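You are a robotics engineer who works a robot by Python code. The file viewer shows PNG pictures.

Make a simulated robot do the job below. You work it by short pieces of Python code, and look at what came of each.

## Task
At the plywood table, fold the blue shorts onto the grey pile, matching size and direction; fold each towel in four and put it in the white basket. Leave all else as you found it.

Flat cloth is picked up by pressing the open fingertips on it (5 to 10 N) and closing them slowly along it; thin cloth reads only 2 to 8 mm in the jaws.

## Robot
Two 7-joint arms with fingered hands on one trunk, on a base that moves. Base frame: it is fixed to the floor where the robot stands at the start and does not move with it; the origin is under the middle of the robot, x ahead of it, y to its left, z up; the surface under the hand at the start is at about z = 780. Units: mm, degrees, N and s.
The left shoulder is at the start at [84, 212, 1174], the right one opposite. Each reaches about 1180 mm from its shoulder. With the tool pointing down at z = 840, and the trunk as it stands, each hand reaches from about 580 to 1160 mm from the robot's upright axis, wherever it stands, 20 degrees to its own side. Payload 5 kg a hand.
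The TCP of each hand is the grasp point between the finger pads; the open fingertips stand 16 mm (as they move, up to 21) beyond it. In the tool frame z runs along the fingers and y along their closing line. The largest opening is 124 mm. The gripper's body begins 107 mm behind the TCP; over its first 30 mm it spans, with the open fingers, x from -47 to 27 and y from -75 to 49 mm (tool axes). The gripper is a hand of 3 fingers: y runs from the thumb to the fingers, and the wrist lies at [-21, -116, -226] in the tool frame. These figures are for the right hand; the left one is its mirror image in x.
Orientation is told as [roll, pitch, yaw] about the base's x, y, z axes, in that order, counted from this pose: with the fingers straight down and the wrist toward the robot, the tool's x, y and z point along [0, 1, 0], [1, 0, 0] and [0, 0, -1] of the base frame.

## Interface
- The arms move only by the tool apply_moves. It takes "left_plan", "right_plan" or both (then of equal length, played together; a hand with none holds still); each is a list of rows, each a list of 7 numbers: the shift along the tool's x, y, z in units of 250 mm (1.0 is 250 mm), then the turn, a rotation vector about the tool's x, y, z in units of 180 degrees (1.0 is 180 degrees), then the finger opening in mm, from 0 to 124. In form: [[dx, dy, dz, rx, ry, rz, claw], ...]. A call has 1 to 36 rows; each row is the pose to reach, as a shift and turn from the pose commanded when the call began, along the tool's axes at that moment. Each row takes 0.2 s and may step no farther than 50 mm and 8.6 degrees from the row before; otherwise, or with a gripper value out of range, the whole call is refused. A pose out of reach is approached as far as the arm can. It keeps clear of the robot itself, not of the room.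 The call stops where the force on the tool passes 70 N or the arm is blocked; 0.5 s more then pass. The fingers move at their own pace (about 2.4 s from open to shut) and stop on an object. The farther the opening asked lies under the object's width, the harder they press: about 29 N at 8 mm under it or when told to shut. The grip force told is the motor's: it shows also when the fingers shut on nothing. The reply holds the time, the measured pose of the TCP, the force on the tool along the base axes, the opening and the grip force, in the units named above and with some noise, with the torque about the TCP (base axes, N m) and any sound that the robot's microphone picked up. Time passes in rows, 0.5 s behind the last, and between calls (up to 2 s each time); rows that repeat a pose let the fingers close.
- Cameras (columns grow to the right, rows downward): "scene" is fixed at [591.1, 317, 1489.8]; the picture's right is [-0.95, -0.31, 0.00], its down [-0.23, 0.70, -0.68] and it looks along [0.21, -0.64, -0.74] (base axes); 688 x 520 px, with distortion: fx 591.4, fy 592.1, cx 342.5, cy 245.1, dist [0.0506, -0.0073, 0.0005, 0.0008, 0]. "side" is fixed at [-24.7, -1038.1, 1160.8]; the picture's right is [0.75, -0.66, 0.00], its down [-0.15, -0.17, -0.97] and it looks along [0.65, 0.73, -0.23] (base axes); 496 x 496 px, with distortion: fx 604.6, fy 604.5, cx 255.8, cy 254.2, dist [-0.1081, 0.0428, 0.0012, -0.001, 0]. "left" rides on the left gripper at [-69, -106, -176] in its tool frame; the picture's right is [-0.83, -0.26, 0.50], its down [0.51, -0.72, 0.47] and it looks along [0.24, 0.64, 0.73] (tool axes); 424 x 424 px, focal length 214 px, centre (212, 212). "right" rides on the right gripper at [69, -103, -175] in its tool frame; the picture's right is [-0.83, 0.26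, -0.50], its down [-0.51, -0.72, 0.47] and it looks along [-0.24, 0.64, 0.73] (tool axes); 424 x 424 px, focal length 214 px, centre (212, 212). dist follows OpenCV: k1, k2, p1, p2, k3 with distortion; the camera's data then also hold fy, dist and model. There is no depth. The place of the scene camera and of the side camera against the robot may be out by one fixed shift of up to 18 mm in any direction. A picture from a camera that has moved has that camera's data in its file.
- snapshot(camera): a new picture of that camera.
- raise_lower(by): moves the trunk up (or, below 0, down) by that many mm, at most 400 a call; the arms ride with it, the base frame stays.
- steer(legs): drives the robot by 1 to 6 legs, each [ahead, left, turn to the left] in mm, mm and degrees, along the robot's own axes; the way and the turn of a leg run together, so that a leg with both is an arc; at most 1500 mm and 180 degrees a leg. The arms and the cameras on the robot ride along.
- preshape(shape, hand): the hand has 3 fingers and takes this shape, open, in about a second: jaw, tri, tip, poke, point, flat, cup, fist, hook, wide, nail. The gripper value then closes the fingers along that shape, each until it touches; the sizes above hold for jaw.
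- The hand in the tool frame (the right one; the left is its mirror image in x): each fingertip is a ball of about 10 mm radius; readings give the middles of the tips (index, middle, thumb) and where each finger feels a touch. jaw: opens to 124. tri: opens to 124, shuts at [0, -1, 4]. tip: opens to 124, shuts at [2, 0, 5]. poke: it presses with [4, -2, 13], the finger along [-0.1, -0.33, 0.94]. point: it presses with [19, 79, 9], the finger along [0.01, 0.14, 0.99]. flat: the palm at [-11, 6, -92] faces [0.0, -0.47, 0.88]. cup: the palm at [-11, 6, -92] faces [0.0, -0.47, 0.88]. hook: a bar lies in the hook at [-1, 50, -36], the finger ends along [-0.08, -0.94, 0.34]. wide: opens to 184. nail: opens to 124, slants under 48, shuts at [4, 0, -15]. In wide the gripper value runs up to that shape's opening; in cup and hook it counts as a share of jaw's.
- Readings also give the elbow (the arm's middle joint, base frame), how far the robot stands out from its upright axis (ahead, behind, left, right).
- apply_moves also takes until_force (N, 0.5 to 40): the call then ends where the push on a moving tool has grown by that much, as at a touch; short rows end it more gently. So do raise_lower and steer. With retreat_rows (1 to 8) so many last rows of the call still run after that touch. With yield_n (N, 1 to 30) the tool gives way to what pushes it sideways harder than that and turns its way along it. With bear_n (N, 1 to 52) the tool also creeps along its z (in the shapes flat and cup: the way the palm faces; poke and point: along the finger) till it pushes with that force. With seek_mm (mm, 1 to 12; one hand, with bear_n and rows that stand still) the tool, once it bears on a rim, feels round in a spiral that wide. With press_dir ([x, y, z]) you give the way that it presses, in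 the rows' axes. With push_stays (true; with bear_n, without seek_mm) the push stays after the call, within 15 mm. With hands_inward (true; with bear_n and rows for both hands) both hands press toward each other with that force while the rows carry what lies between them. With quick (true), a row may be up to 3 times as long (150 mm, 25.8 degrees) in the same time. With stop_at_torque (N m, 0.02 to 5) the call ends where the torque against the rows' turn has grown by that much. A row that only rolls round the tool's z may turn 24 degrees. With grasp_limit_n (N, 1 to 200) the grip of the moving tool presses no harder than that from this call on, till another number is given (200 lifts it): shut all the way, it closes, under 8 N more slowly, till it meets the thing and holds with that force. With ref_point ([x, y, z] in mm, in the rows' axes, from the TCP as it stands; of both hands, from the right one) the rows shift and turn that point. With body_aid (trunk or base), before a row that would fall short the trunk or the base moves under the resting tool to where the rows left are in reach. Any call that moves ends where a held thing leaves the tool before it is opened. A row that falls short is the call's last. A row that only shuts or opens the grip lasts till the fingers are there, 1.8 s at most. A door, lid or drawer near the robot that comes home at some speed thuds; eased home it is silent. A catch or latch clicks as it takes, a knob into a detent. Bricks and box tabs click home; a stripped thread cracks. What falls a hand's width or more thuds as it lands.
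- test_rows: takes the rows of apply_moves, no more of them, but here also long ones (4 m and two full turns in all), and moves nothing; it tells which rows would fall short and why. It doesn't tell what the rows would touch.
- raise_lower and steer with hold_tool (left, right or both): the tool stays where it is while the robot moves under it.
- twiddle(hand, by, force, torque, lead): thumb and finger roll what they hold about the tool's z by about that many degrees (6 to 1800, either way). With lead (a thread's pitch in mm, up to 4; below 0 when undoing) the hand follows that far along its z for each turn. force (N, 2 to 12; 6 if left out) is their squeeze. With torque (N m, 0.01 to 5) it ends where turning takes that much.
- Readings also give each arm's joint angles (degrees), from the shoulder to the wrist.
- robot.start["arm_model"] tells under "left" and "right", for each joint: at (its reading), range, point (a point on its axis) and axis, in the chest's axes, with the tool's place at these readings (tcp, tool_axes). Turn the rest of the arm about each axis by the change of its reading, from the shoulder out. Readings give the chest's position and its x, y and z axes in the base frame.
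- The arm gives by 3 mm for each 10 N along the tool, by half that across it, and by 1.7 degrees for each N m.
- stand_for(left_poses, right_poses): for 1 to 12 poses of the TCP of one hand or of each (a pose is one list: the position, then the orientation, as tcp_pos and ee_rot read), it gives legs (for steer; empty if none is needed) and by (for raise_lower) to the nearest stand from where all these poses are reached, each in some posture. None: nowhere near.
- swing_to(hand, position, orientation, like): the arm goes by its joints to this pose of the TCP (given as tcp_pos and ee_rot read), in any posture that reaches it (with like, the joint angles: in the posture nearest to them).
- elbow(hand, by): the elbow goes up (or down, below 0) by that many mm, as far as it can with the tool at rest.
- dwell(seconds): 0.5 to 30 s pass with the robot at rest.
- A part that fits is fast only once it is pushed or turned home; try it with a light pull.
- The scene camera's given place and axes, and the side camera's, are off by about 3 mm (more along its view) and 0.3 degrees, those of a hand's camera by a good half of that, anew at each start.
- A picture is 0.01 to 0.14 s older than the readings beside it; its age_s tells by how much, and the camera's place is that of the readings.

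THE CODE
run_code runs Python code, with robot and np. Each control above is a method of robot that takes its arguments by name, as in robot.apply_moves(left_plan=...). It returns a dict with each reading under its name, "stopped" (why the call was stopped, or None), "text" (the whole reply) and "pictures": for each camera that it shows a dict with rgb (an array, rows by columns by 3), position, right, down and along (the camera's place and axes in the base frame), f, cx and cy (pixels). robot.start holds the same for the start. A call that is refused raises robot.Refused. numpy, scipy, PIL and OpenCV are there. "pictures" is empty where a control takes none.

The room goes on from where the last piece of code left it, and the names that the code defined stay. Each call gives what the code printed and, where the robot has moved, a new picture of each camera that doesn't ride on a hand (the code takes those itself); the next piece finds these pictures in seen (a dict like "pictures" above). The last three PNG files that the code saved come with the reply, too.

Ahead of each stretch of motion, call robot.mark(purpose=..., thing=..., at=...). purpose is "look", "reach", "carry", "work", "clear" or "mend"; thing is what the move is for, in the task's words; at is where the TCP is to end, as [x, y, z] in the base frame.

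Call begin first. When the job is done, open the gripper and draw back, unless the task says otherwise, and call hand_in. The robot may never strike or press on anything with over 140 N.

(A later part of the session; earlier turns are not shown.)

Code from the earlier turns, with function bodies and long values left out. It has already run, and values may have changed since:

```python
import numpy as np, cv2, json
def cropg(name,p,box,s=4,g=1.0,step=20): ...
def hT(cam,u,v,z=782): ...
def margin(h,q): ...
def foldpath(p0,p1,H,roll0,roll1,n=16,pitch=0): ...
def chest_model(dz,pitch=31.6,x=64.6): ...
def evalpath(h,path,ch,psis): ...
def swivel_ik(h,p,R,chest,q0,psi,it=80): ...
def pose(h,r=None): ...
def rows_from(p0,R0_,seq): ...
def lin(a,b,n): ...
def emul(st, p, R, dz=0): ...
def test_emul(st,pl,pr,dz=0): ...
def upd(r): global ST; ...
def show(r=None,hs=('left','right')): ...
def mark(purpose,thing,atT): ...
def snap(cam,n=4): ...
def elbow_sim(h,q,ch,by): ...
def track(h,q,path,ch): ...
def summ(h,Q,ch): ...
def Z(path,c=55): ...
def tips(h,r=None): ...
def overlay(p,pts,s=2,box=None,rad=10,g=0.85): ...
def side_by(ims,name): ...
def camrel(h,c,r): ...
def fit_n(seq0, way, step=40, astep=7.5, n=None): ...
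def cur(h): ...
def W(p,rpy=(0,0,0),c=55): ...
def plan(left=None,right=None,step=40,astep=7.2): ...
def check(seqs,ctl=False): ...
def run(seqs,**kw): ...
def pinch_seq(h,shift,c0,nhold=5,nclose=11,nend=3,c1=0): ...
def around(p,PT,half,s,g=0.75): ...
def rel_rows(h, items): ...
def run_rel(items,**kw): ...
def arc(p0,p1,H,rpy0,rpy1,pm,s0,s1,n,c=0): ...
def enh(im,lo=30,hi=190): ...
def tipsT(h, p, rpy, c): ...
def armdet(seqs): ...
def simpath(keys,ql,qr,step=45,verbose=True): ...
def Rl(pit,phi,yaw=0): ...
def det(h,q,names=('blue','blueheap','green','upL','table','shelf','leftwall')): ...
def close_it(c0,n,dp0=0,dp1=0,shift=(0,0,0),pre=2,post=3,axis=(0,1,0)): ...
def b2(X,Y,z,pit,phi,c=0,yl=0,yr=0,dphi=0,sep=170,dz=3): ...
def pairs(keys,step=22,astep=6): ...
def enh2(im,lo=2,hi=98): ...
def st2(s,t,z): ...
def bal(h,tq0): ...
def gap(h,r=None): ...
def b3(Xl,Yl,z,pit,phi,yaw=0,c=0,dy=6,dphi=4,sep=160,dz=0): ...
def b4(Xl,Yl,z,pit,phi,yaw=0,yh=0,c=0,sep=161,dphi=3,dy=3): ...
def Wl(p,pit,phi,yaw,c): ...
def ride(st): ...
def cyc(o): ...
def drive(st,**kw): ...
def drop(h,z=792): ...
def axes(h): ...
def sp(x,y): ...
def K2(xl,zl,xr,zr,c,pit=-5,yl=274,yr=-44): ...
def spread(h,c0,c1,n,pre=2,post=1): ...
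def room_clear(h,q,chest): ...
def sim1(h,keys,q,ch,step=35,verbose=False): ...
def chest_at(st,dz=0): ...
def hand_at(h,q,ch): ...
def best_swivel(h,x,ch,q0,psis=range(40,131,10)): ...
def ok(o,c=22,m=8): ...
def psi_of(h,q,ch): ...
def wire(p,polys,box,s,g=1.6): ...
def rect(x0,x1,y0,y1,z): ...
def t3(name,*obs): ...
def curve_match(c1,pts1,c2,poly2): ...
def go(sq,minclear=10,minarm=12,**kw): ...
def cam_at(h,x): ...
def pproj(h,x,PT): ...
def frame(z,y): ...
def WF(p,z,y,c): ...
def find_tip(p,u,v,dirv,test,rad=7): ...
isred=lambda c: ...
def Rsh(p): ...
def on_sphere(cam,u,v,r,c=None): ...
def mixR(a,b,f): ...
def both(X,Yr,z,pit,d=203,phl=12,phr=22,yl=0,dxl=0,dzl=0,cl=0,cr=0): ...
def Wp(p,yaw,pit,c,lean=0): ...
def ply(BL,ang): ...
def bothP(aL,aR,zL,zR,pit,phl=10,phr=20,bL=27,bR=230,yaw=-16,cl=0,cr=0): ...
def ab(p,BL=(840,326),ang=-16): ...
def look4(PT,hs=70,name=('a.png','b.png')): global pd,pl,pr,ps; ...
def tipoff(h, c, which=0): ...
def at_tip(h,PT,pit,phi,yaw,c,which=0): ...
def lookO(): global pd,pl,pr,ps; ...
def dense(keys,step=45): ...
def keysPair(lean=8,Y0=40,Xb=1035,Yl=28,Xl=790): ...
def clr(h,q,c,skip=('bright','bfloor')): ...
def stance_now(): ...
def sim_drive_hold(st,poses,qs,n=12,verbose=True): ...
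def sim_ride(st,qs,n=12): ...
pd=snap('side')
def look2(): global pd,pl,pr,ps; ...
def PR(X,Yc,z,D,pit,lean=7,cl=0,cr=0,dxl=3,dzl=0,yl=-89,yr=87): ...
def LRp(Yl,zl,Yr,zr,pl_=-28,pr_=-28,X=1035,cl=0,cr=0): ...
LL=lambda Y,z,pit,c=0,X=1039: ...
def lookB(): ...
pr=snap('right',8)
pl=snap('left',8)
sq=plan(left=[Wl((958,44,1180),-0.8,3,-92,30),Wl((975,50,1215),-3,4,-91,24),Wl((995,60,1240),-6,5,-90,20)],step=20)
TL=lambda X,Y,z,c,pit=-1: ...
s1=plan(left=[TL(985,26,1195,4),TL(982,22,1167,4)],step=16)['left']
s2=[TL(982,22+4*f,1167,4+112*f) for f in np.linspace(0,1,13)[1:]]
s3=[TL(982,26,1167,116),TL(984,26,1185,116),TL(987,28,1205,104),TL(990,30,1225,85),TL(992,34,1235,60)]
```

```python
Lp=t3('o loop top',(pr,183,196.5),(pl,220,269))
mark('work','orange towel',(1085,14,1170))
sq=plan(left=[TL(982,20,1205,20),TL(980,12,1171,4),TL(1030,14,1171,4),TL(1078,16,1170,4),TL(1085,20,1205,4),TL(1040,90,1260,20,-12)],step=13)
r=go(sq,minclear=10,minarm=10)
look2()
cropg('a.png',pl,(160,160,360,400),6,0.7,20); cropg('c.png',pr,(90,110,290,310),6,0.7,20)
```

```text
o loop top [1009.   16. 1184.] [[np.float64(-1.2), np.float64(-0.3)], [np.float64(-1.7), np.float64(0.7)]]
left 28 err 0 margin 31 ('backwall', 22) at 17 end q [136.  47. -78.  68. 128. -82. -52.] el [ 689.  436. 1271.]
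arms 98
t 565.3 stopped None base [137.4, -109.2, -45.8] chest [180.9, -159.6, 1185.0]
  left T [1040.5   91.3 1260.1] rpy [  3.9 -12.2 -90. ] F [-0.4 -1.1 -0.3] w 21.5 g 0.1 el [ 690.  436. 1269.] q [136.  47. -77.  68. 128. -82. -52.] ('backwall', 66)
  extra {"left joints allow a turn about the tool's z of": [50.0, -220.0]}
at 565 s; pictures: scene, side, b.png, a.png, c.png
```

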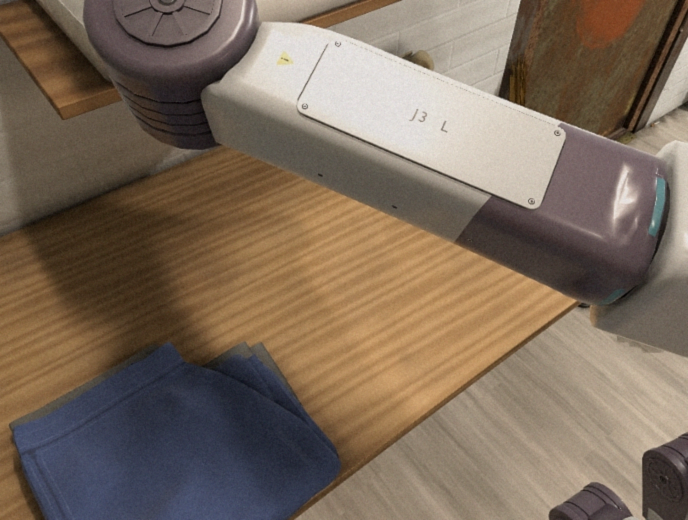

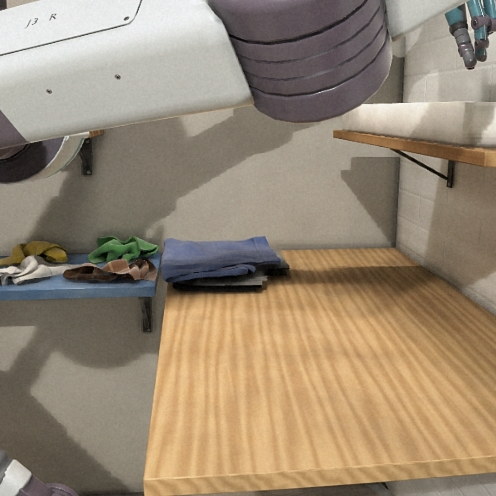

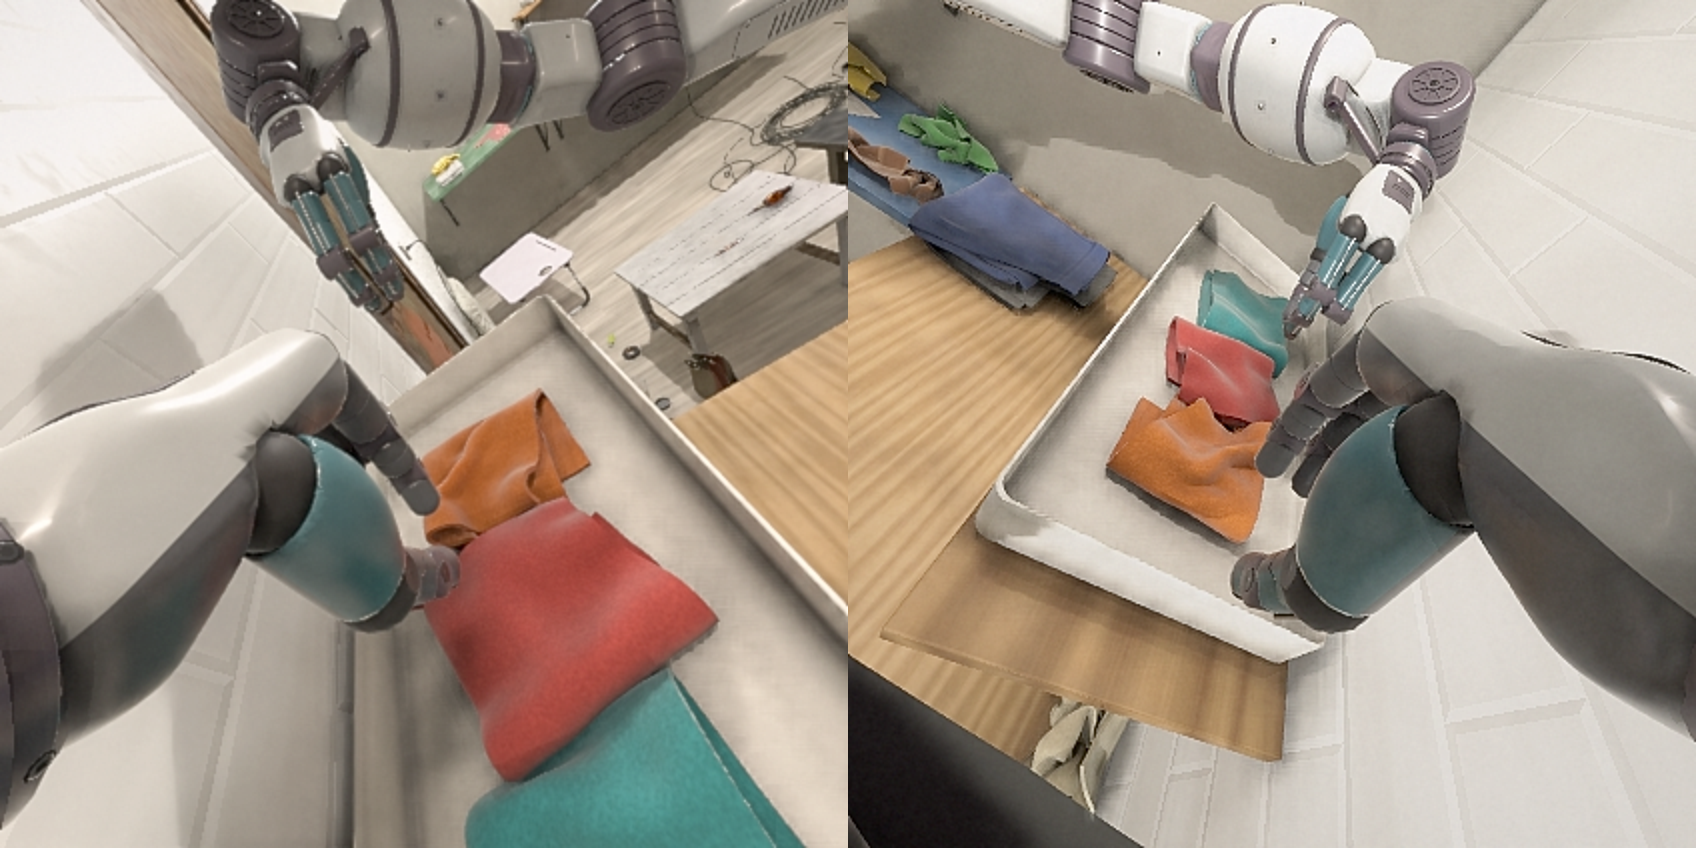

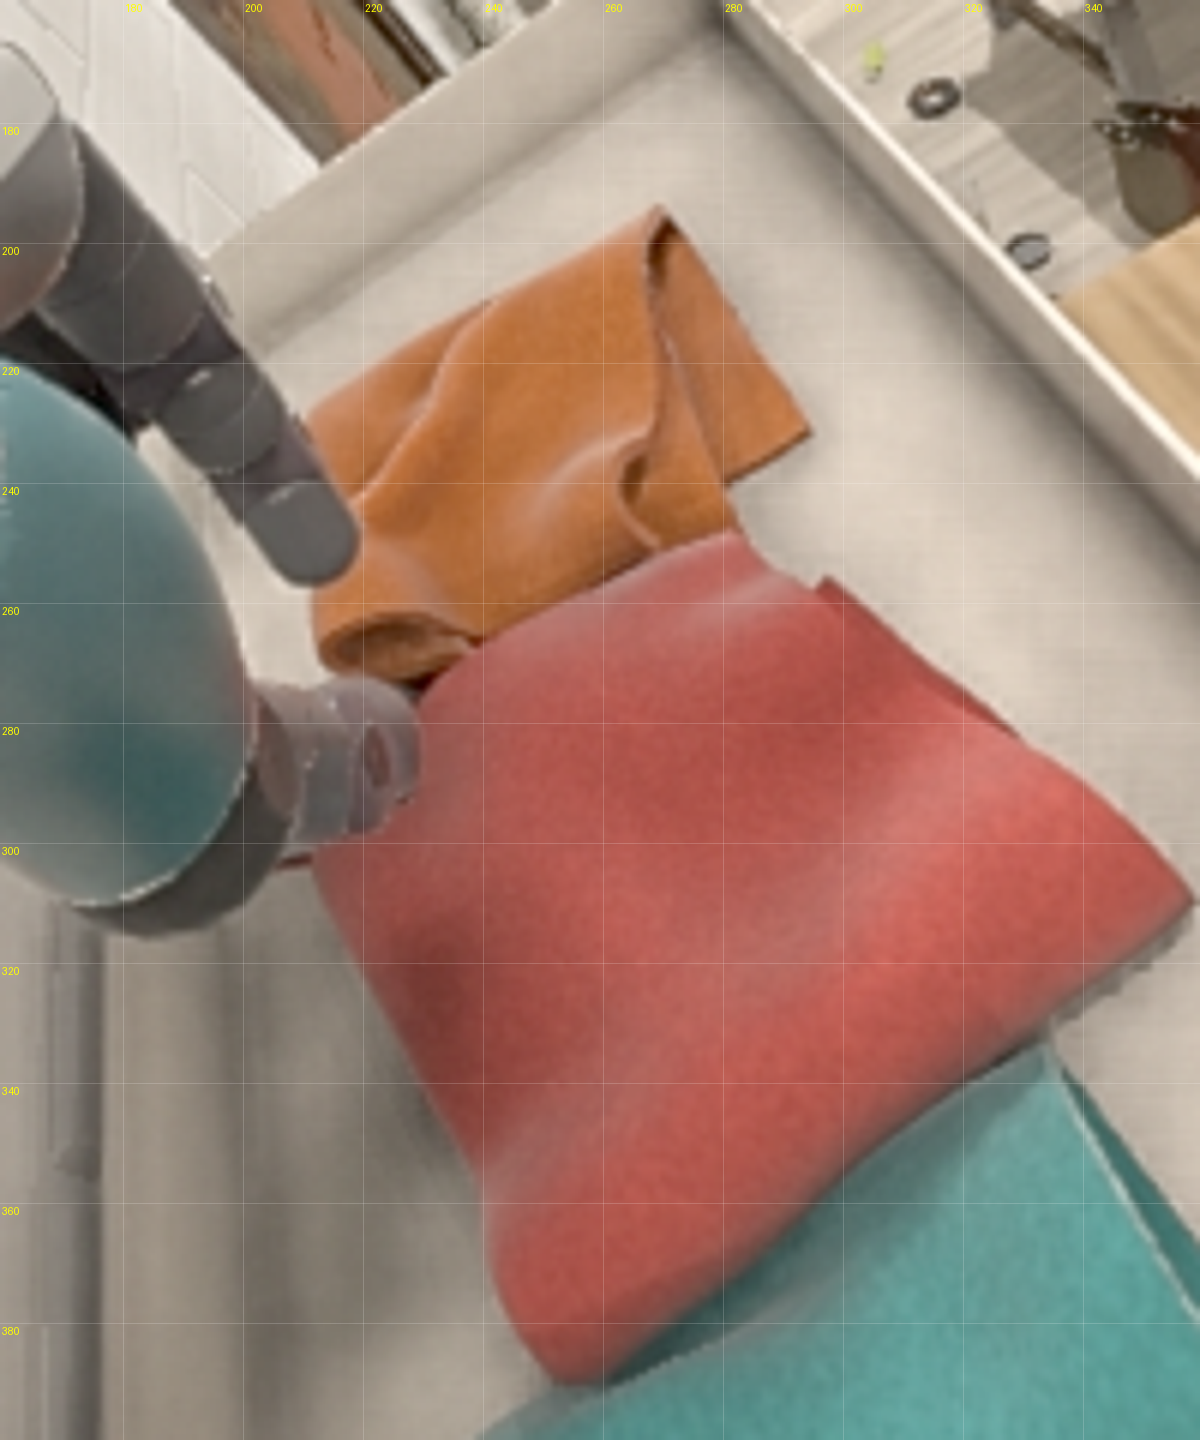

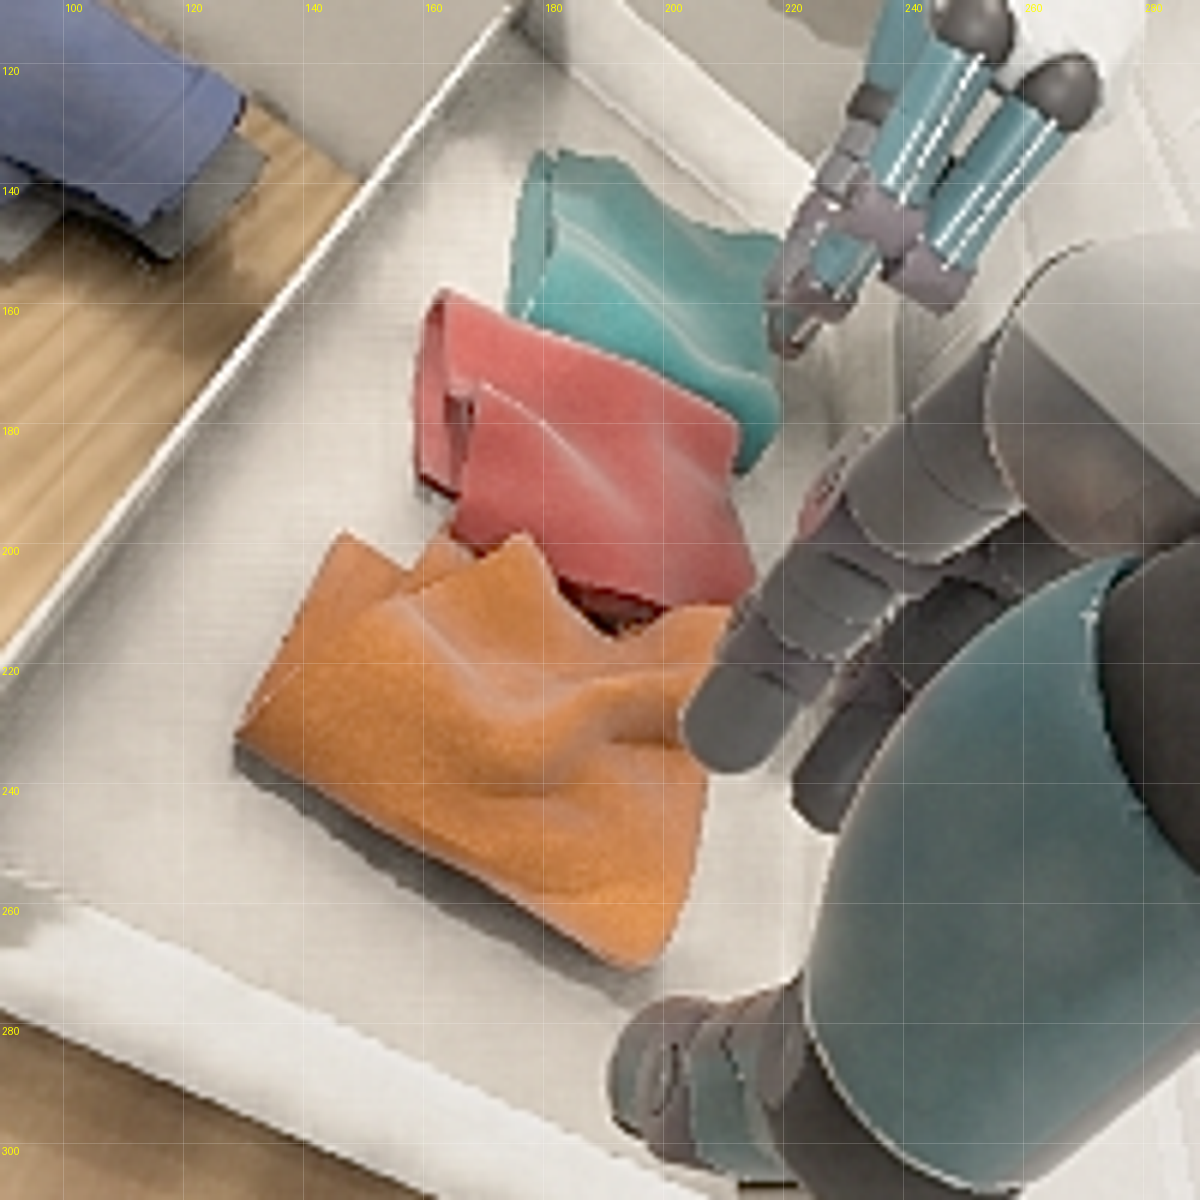

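```python
t3('o outer',(pr,146.5,198.5),(pl,294.5,231.5))
t3('o inner ply corner',(pr,163,198),(pl,283,248))
t3('o bump',(pr,176,199),(pl,265,232))
t3('o fold front',(pr,129.5,232),(pl,270,194))
t3('red outer',(pr,159,189),(pl,297,256))
t3('red top',(pr,165,198),(pl,281,248.5))
t3('red fold front',(pr,163,158),(pl,358,310))
t3('red fold back',(pr,212,181),(pl,252,388))
t3('teal fold front',(pr,177,161),(pl,333,333))
lookB()
pr=snap('right',8); pl=snap('left',8)
cropg('b.png',pl,(200,185,320,295),11,0.7,10); cropg('c.png',pr,(120,125,230,280),9,0.7,10)
```

```text
o outer [ 958.    9. 1136.] [[np.float64(-0.1), np.float64(-0.0)], [np.float64(-0.1), np.float64(0.0)]]
o inner ply corner [ 985.   30. 1142.] [[np.float64(-0.4), np.float64(-0.2)], [np.float64(-0.6), np.float64(0.2)]]
o bump [ 998.   12. 1173.] [[np.float64(-2.5), np.float64(-1.2)], [np.float64(-3.5), np.float64(1.2)]]
o fold front [ 958.  -88. 1144.] [[np.float64(-0.1), np.float64(-0.0)], [np.float64(-0.1), np.float64(0.0)]]
red outer [ 972.   51. 1139.] [[np.float64(0.3), np.float64(0.2)], [np.float64(0.5), np.float64(-0.2)]]
red top [ 988.   31. 1145.] [[np.float64(-0.6), np.float64(-0.3)], [np.float64(-0.8), np.float64(0.3)]]
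red fold front [ 946.  144. 1151.] [[np.float64(0.2), np.float64(0.2)], [np.float64(0.7), np.float64(-0.3)]]
red fold back [1079.  174. 1162.] [[np.float64(-1.5), np.float64(-0.4)], [np.float64(-3.9), np.float64(0.6)]]
teal fold front [ 977.  156. 1160.] [[np.float64(0.2), np.float64(0.1)], [np.float64(0.6), np.float64(-0.2)]]
at 565 s; pictures: a.png, b.png, c.png
```

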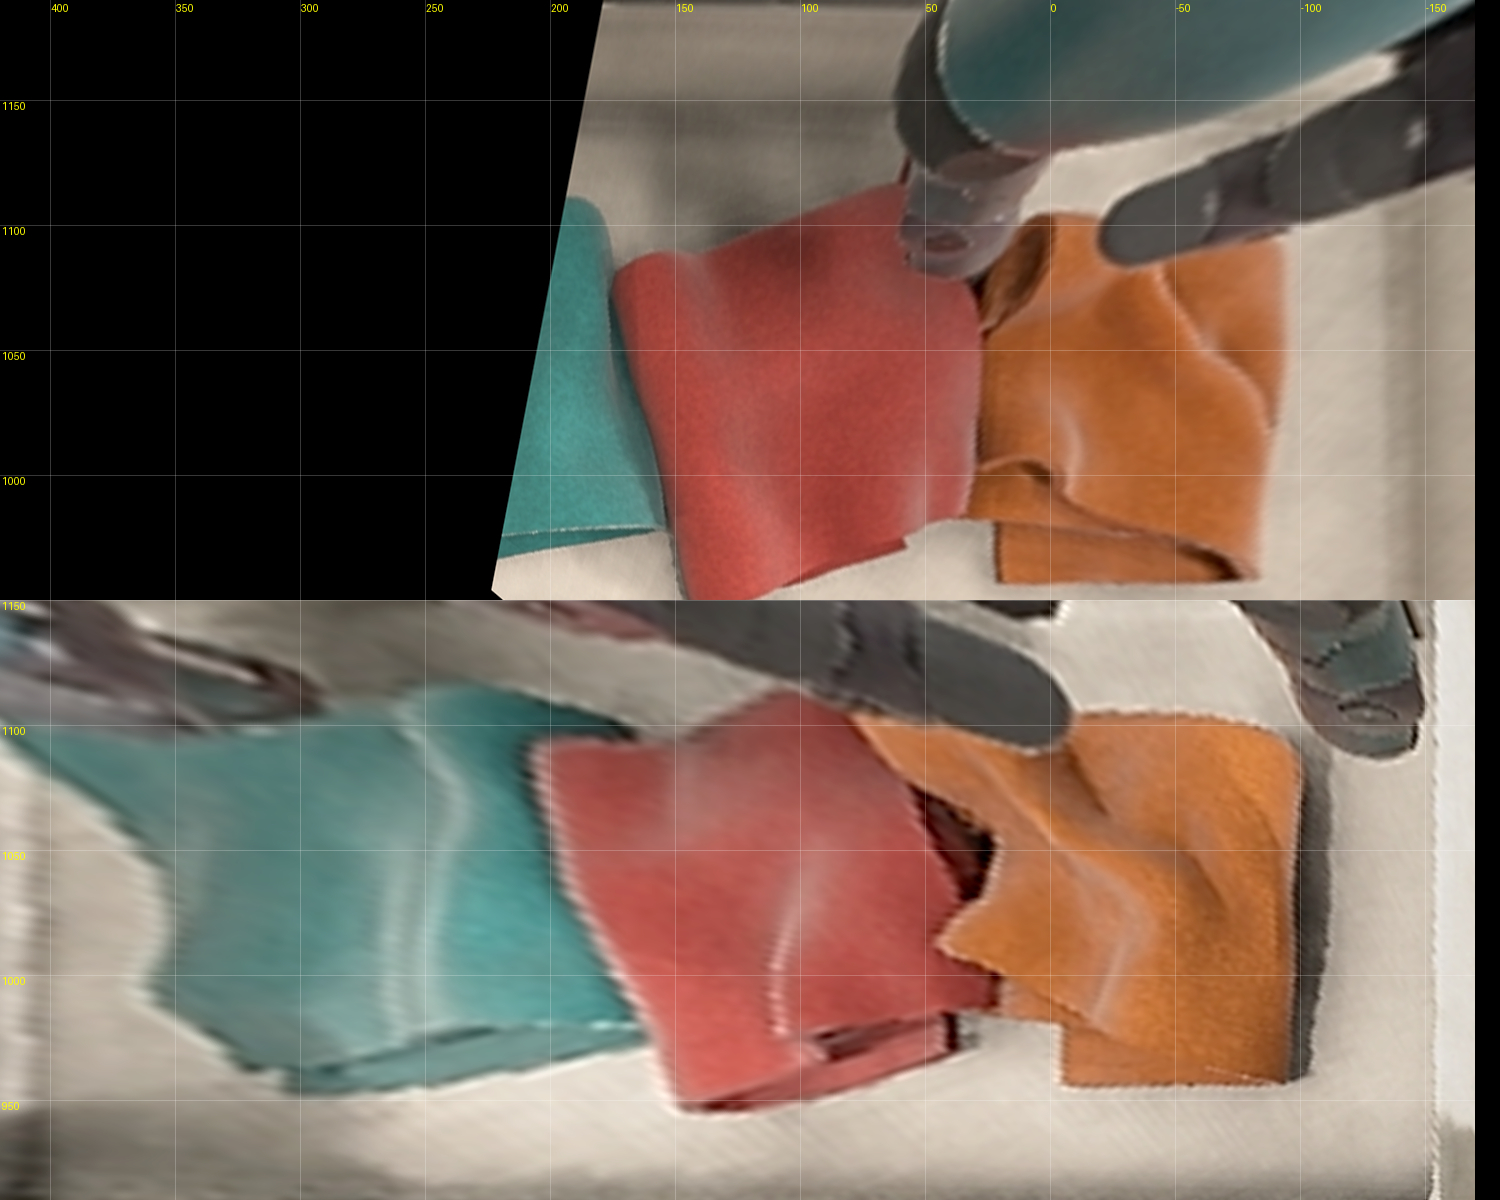

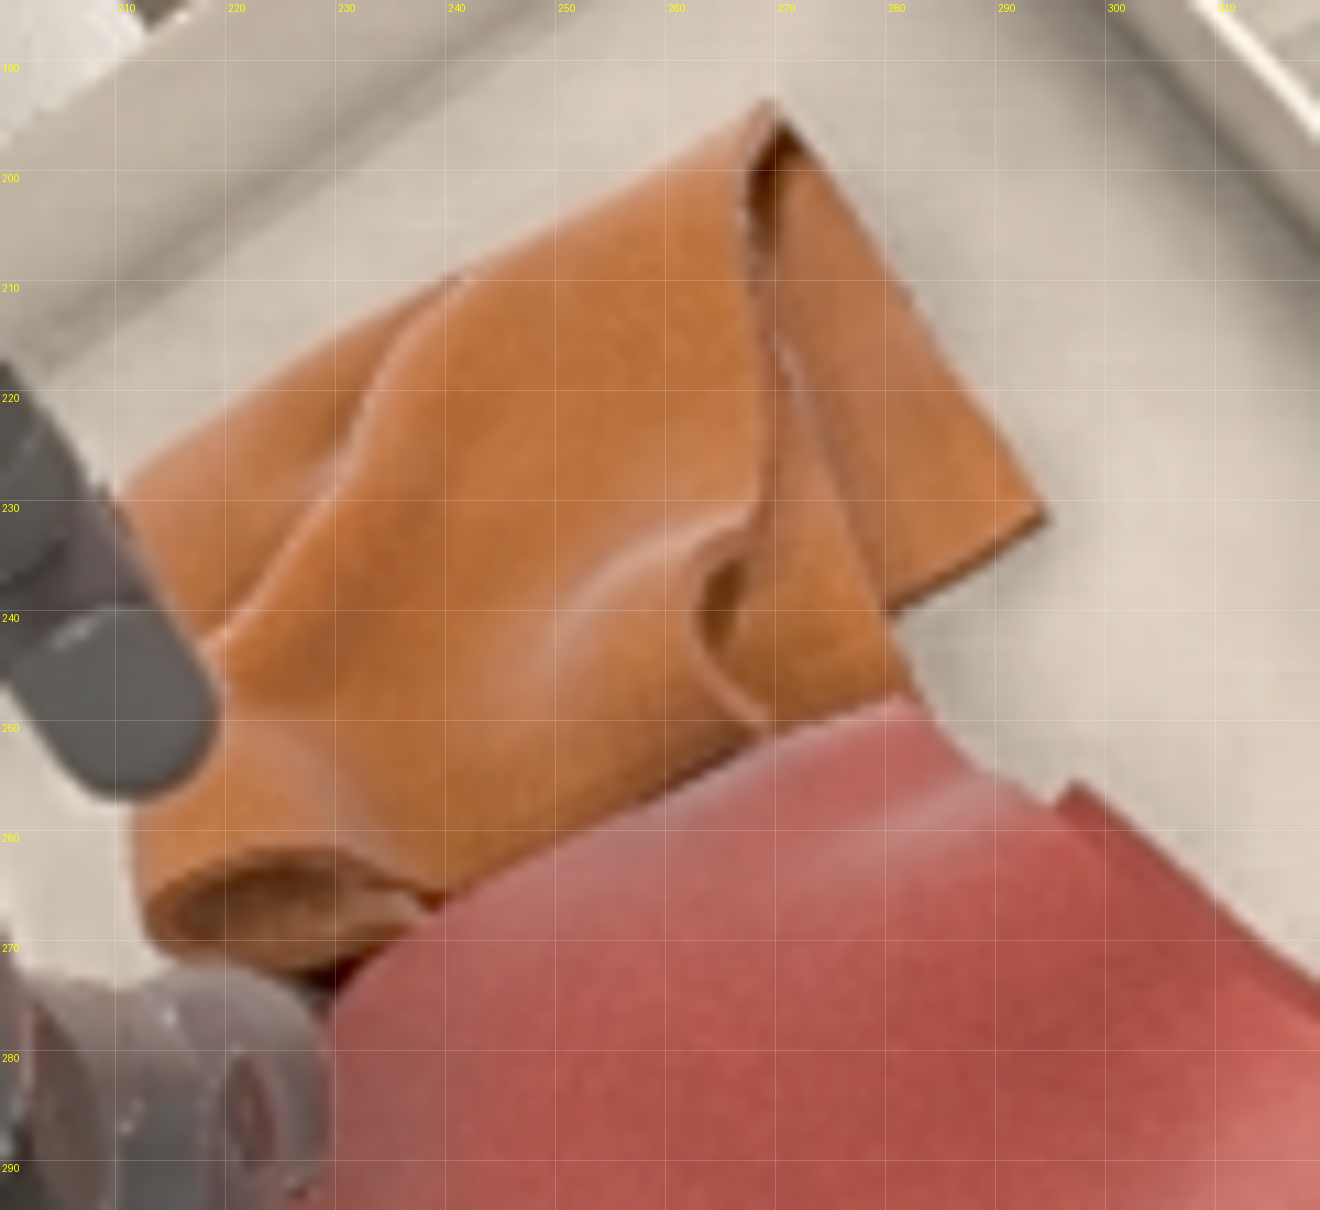

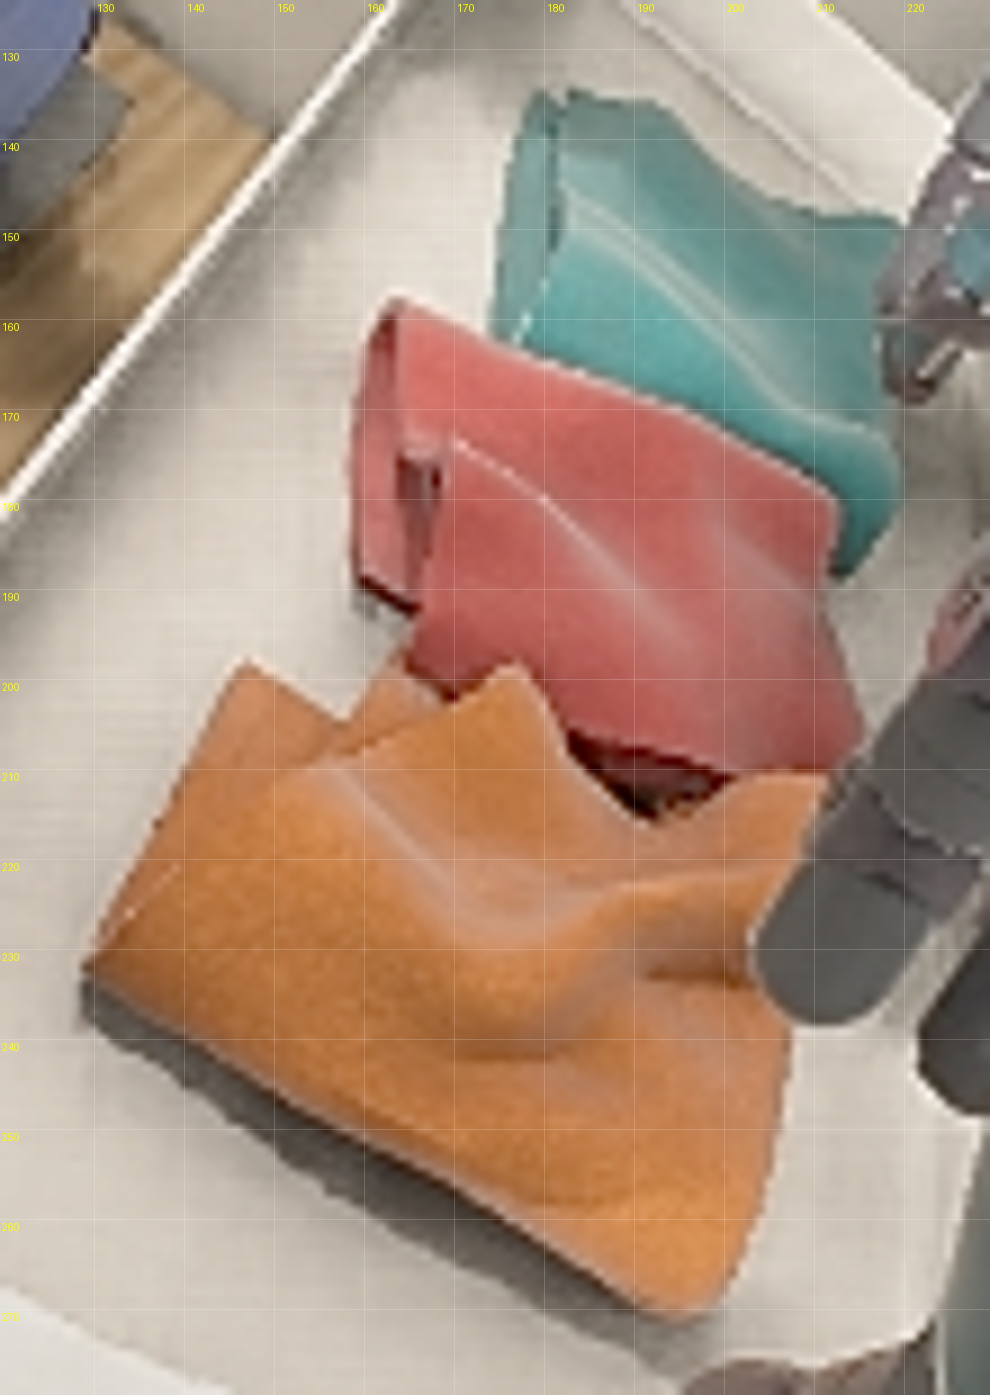

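```python
mark('work','orange towel',(992,10,1168))
sq=plan(left=[TL(1042,20,1205,4,-4),TL(1038,10,1172,4),TL(1015,10,1169,4),TL(992,10,1167,4),TL(985,14,1195,4),TL(1000,90,1258,20,-12)],step=14)
r=go(sq,minclear=10,minarm=10)
look2()
pr=snap('right',8); pl=snap('left',8)
cropg('a.png',pl,(160,160,360,400),6,0.7,20); cropg('c.png',pr,(120,125,230,280),9,0.7,10)
```

```text
left 26 err 0 margin 33 ('bfront', 42) at 14 end q [136.  52. -77.  77. 129. -80. -48.] el [ 669.  466. 1264.]
arms 98
t 570.9 stopped None base [137.4, -109.2, -45.8] chest [180.9, -159.7, 1185.5]
  left T [1000.1   89.9 1257.5] rpy [  4.1 -12.  -90.1] F [-0.8 -1.  -0.3] w 18.1 g 0.0 el [ 669.  466. 1265.] q [136.  52. -78.  77. 129. -79. -48.] ('bfront', 106)
  extra {"left joints allow a turn about the tool's z of": [60.0, -230.0]}
at 571 s; pictures: scene, side, b.png, a.png, c.png
```

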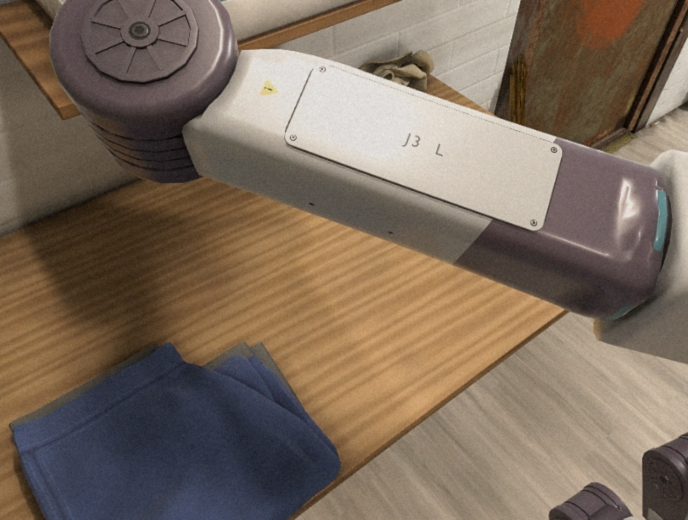

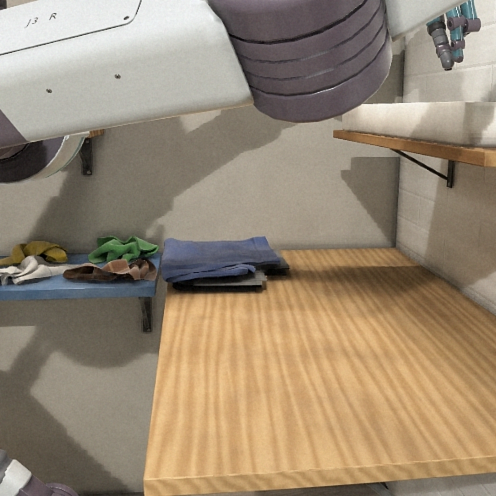

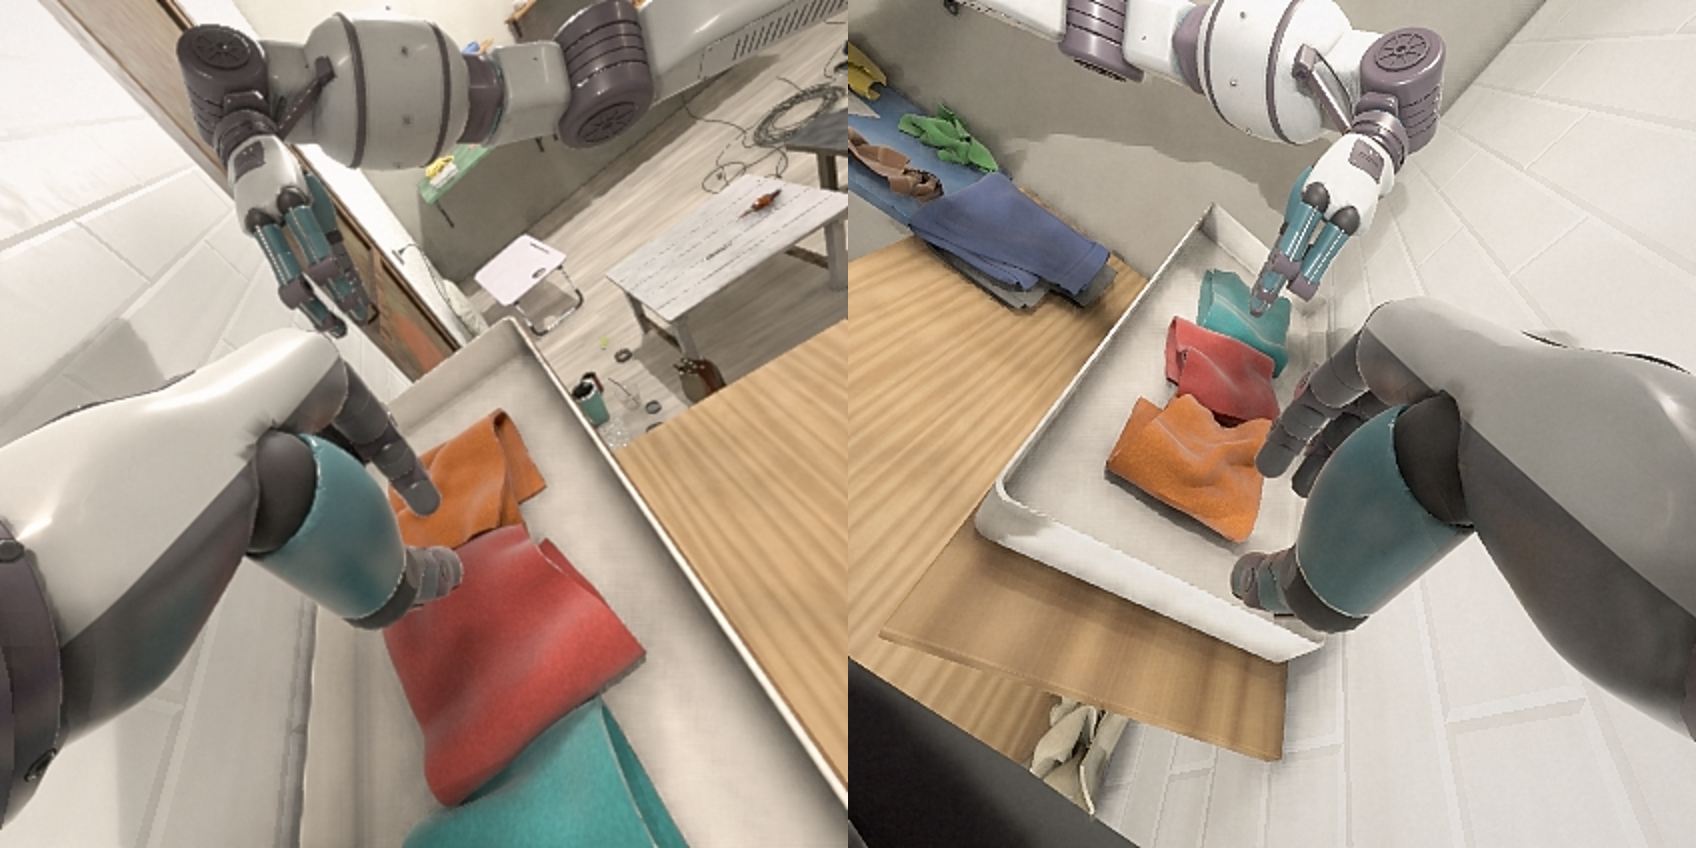

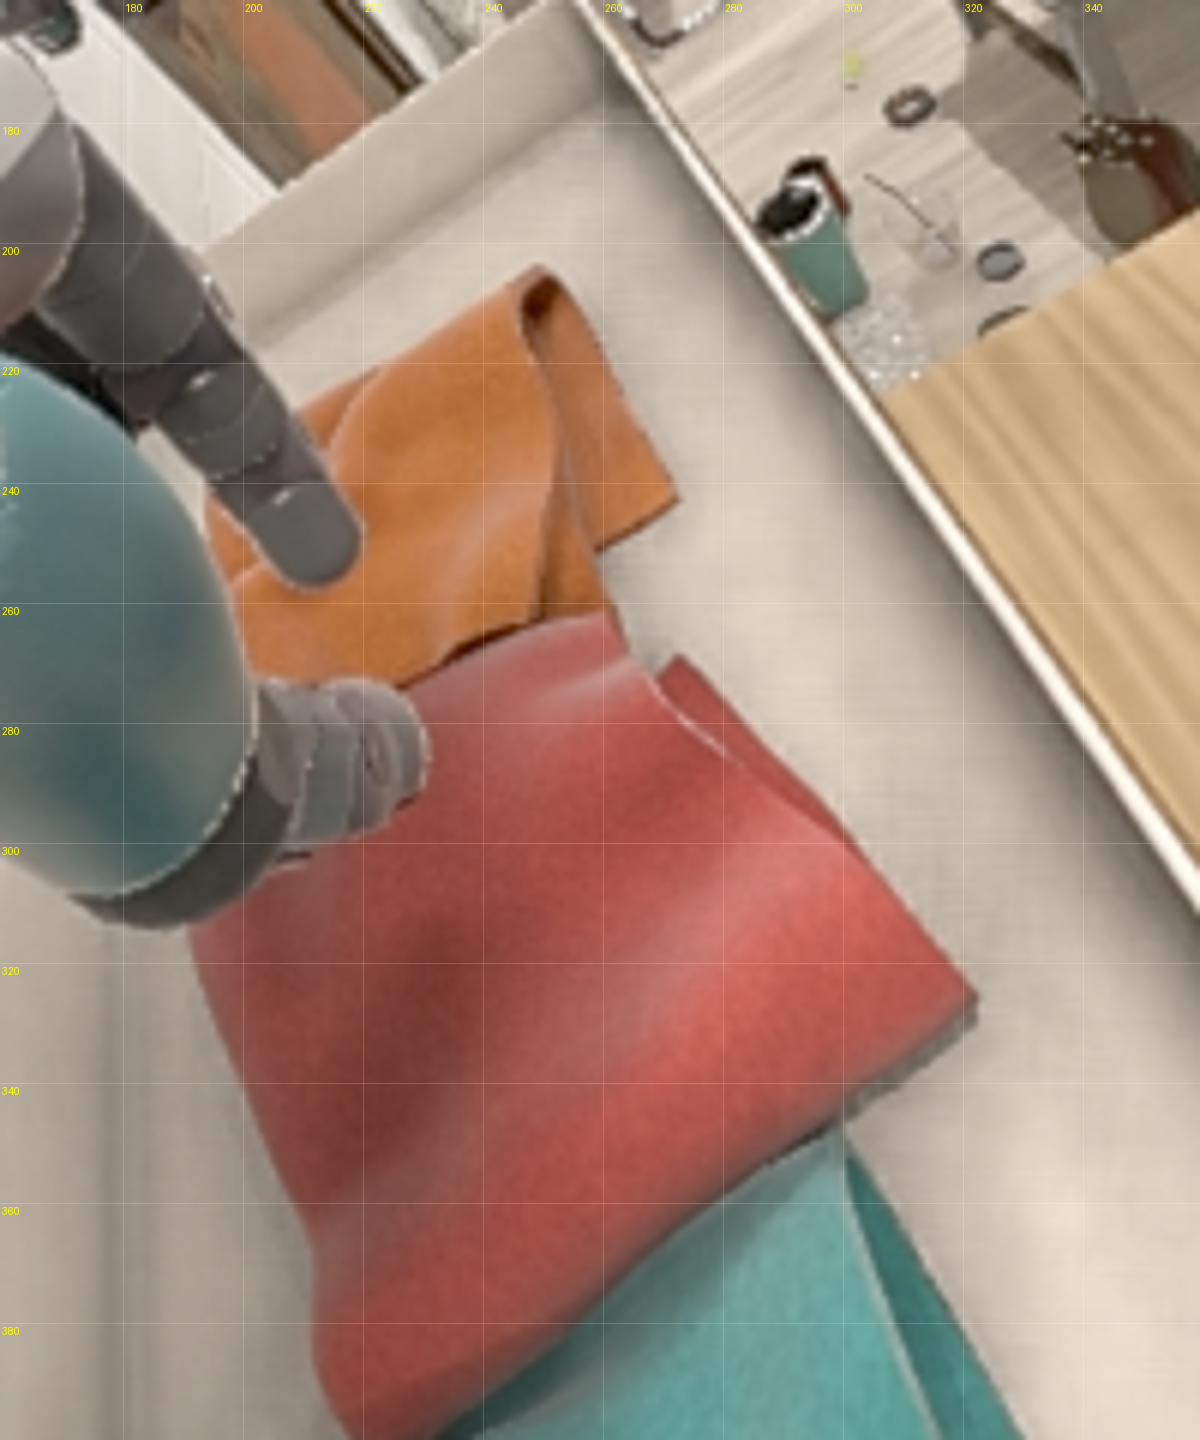

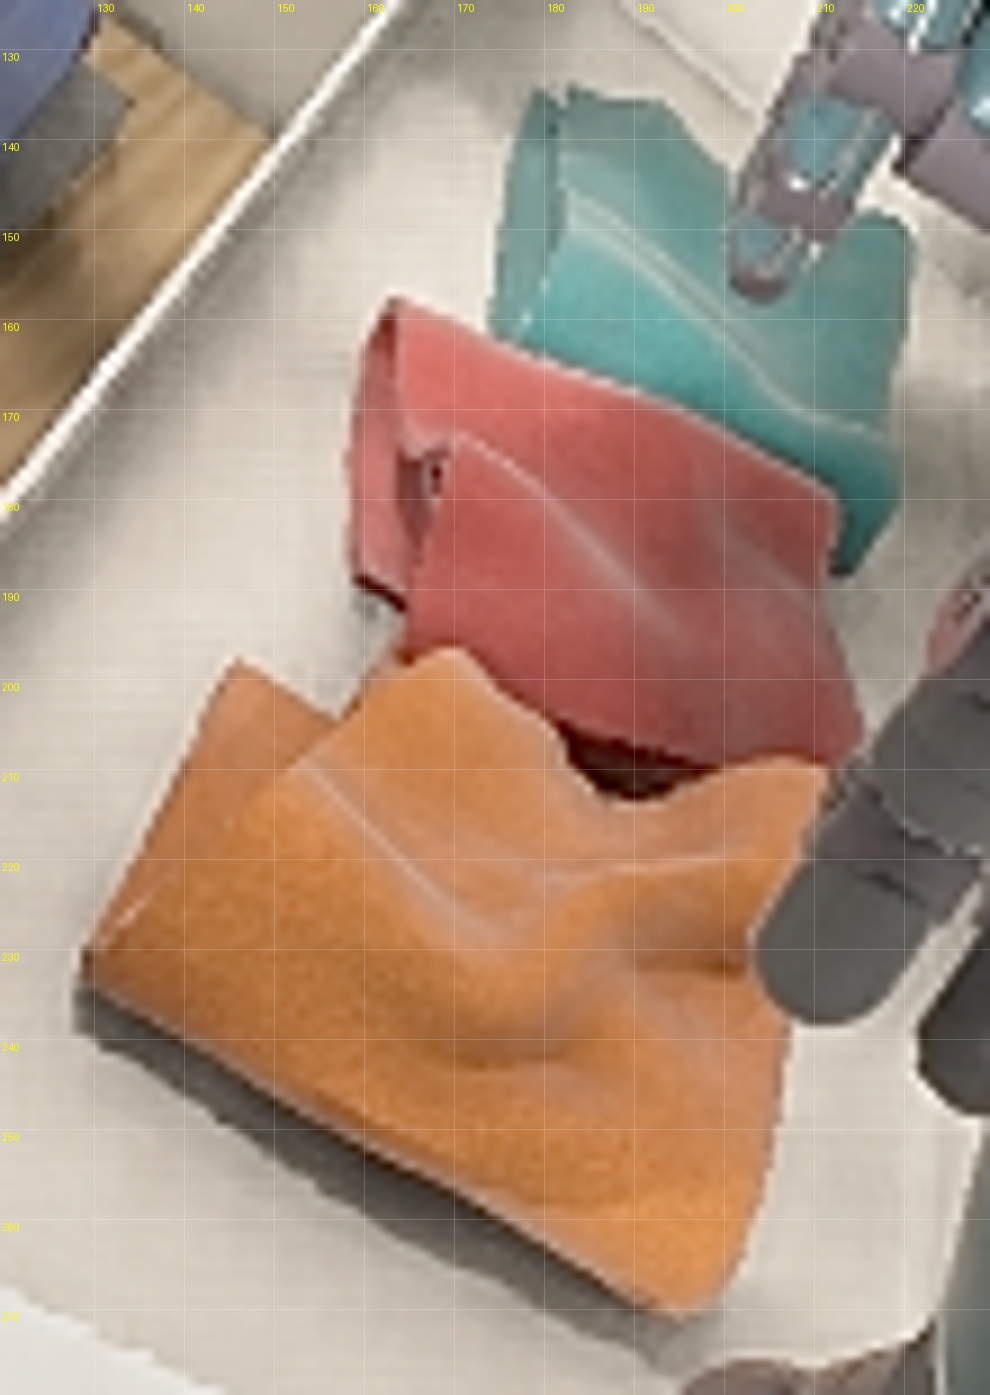

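```python
cropg('a.png',pd,(330,110,496,220),8,0.8,10)
cropg('b.png',pr,(60,310,200,424),9,0.7,10)
```

```text
at 571 s; pictures: a.png, b.png
```

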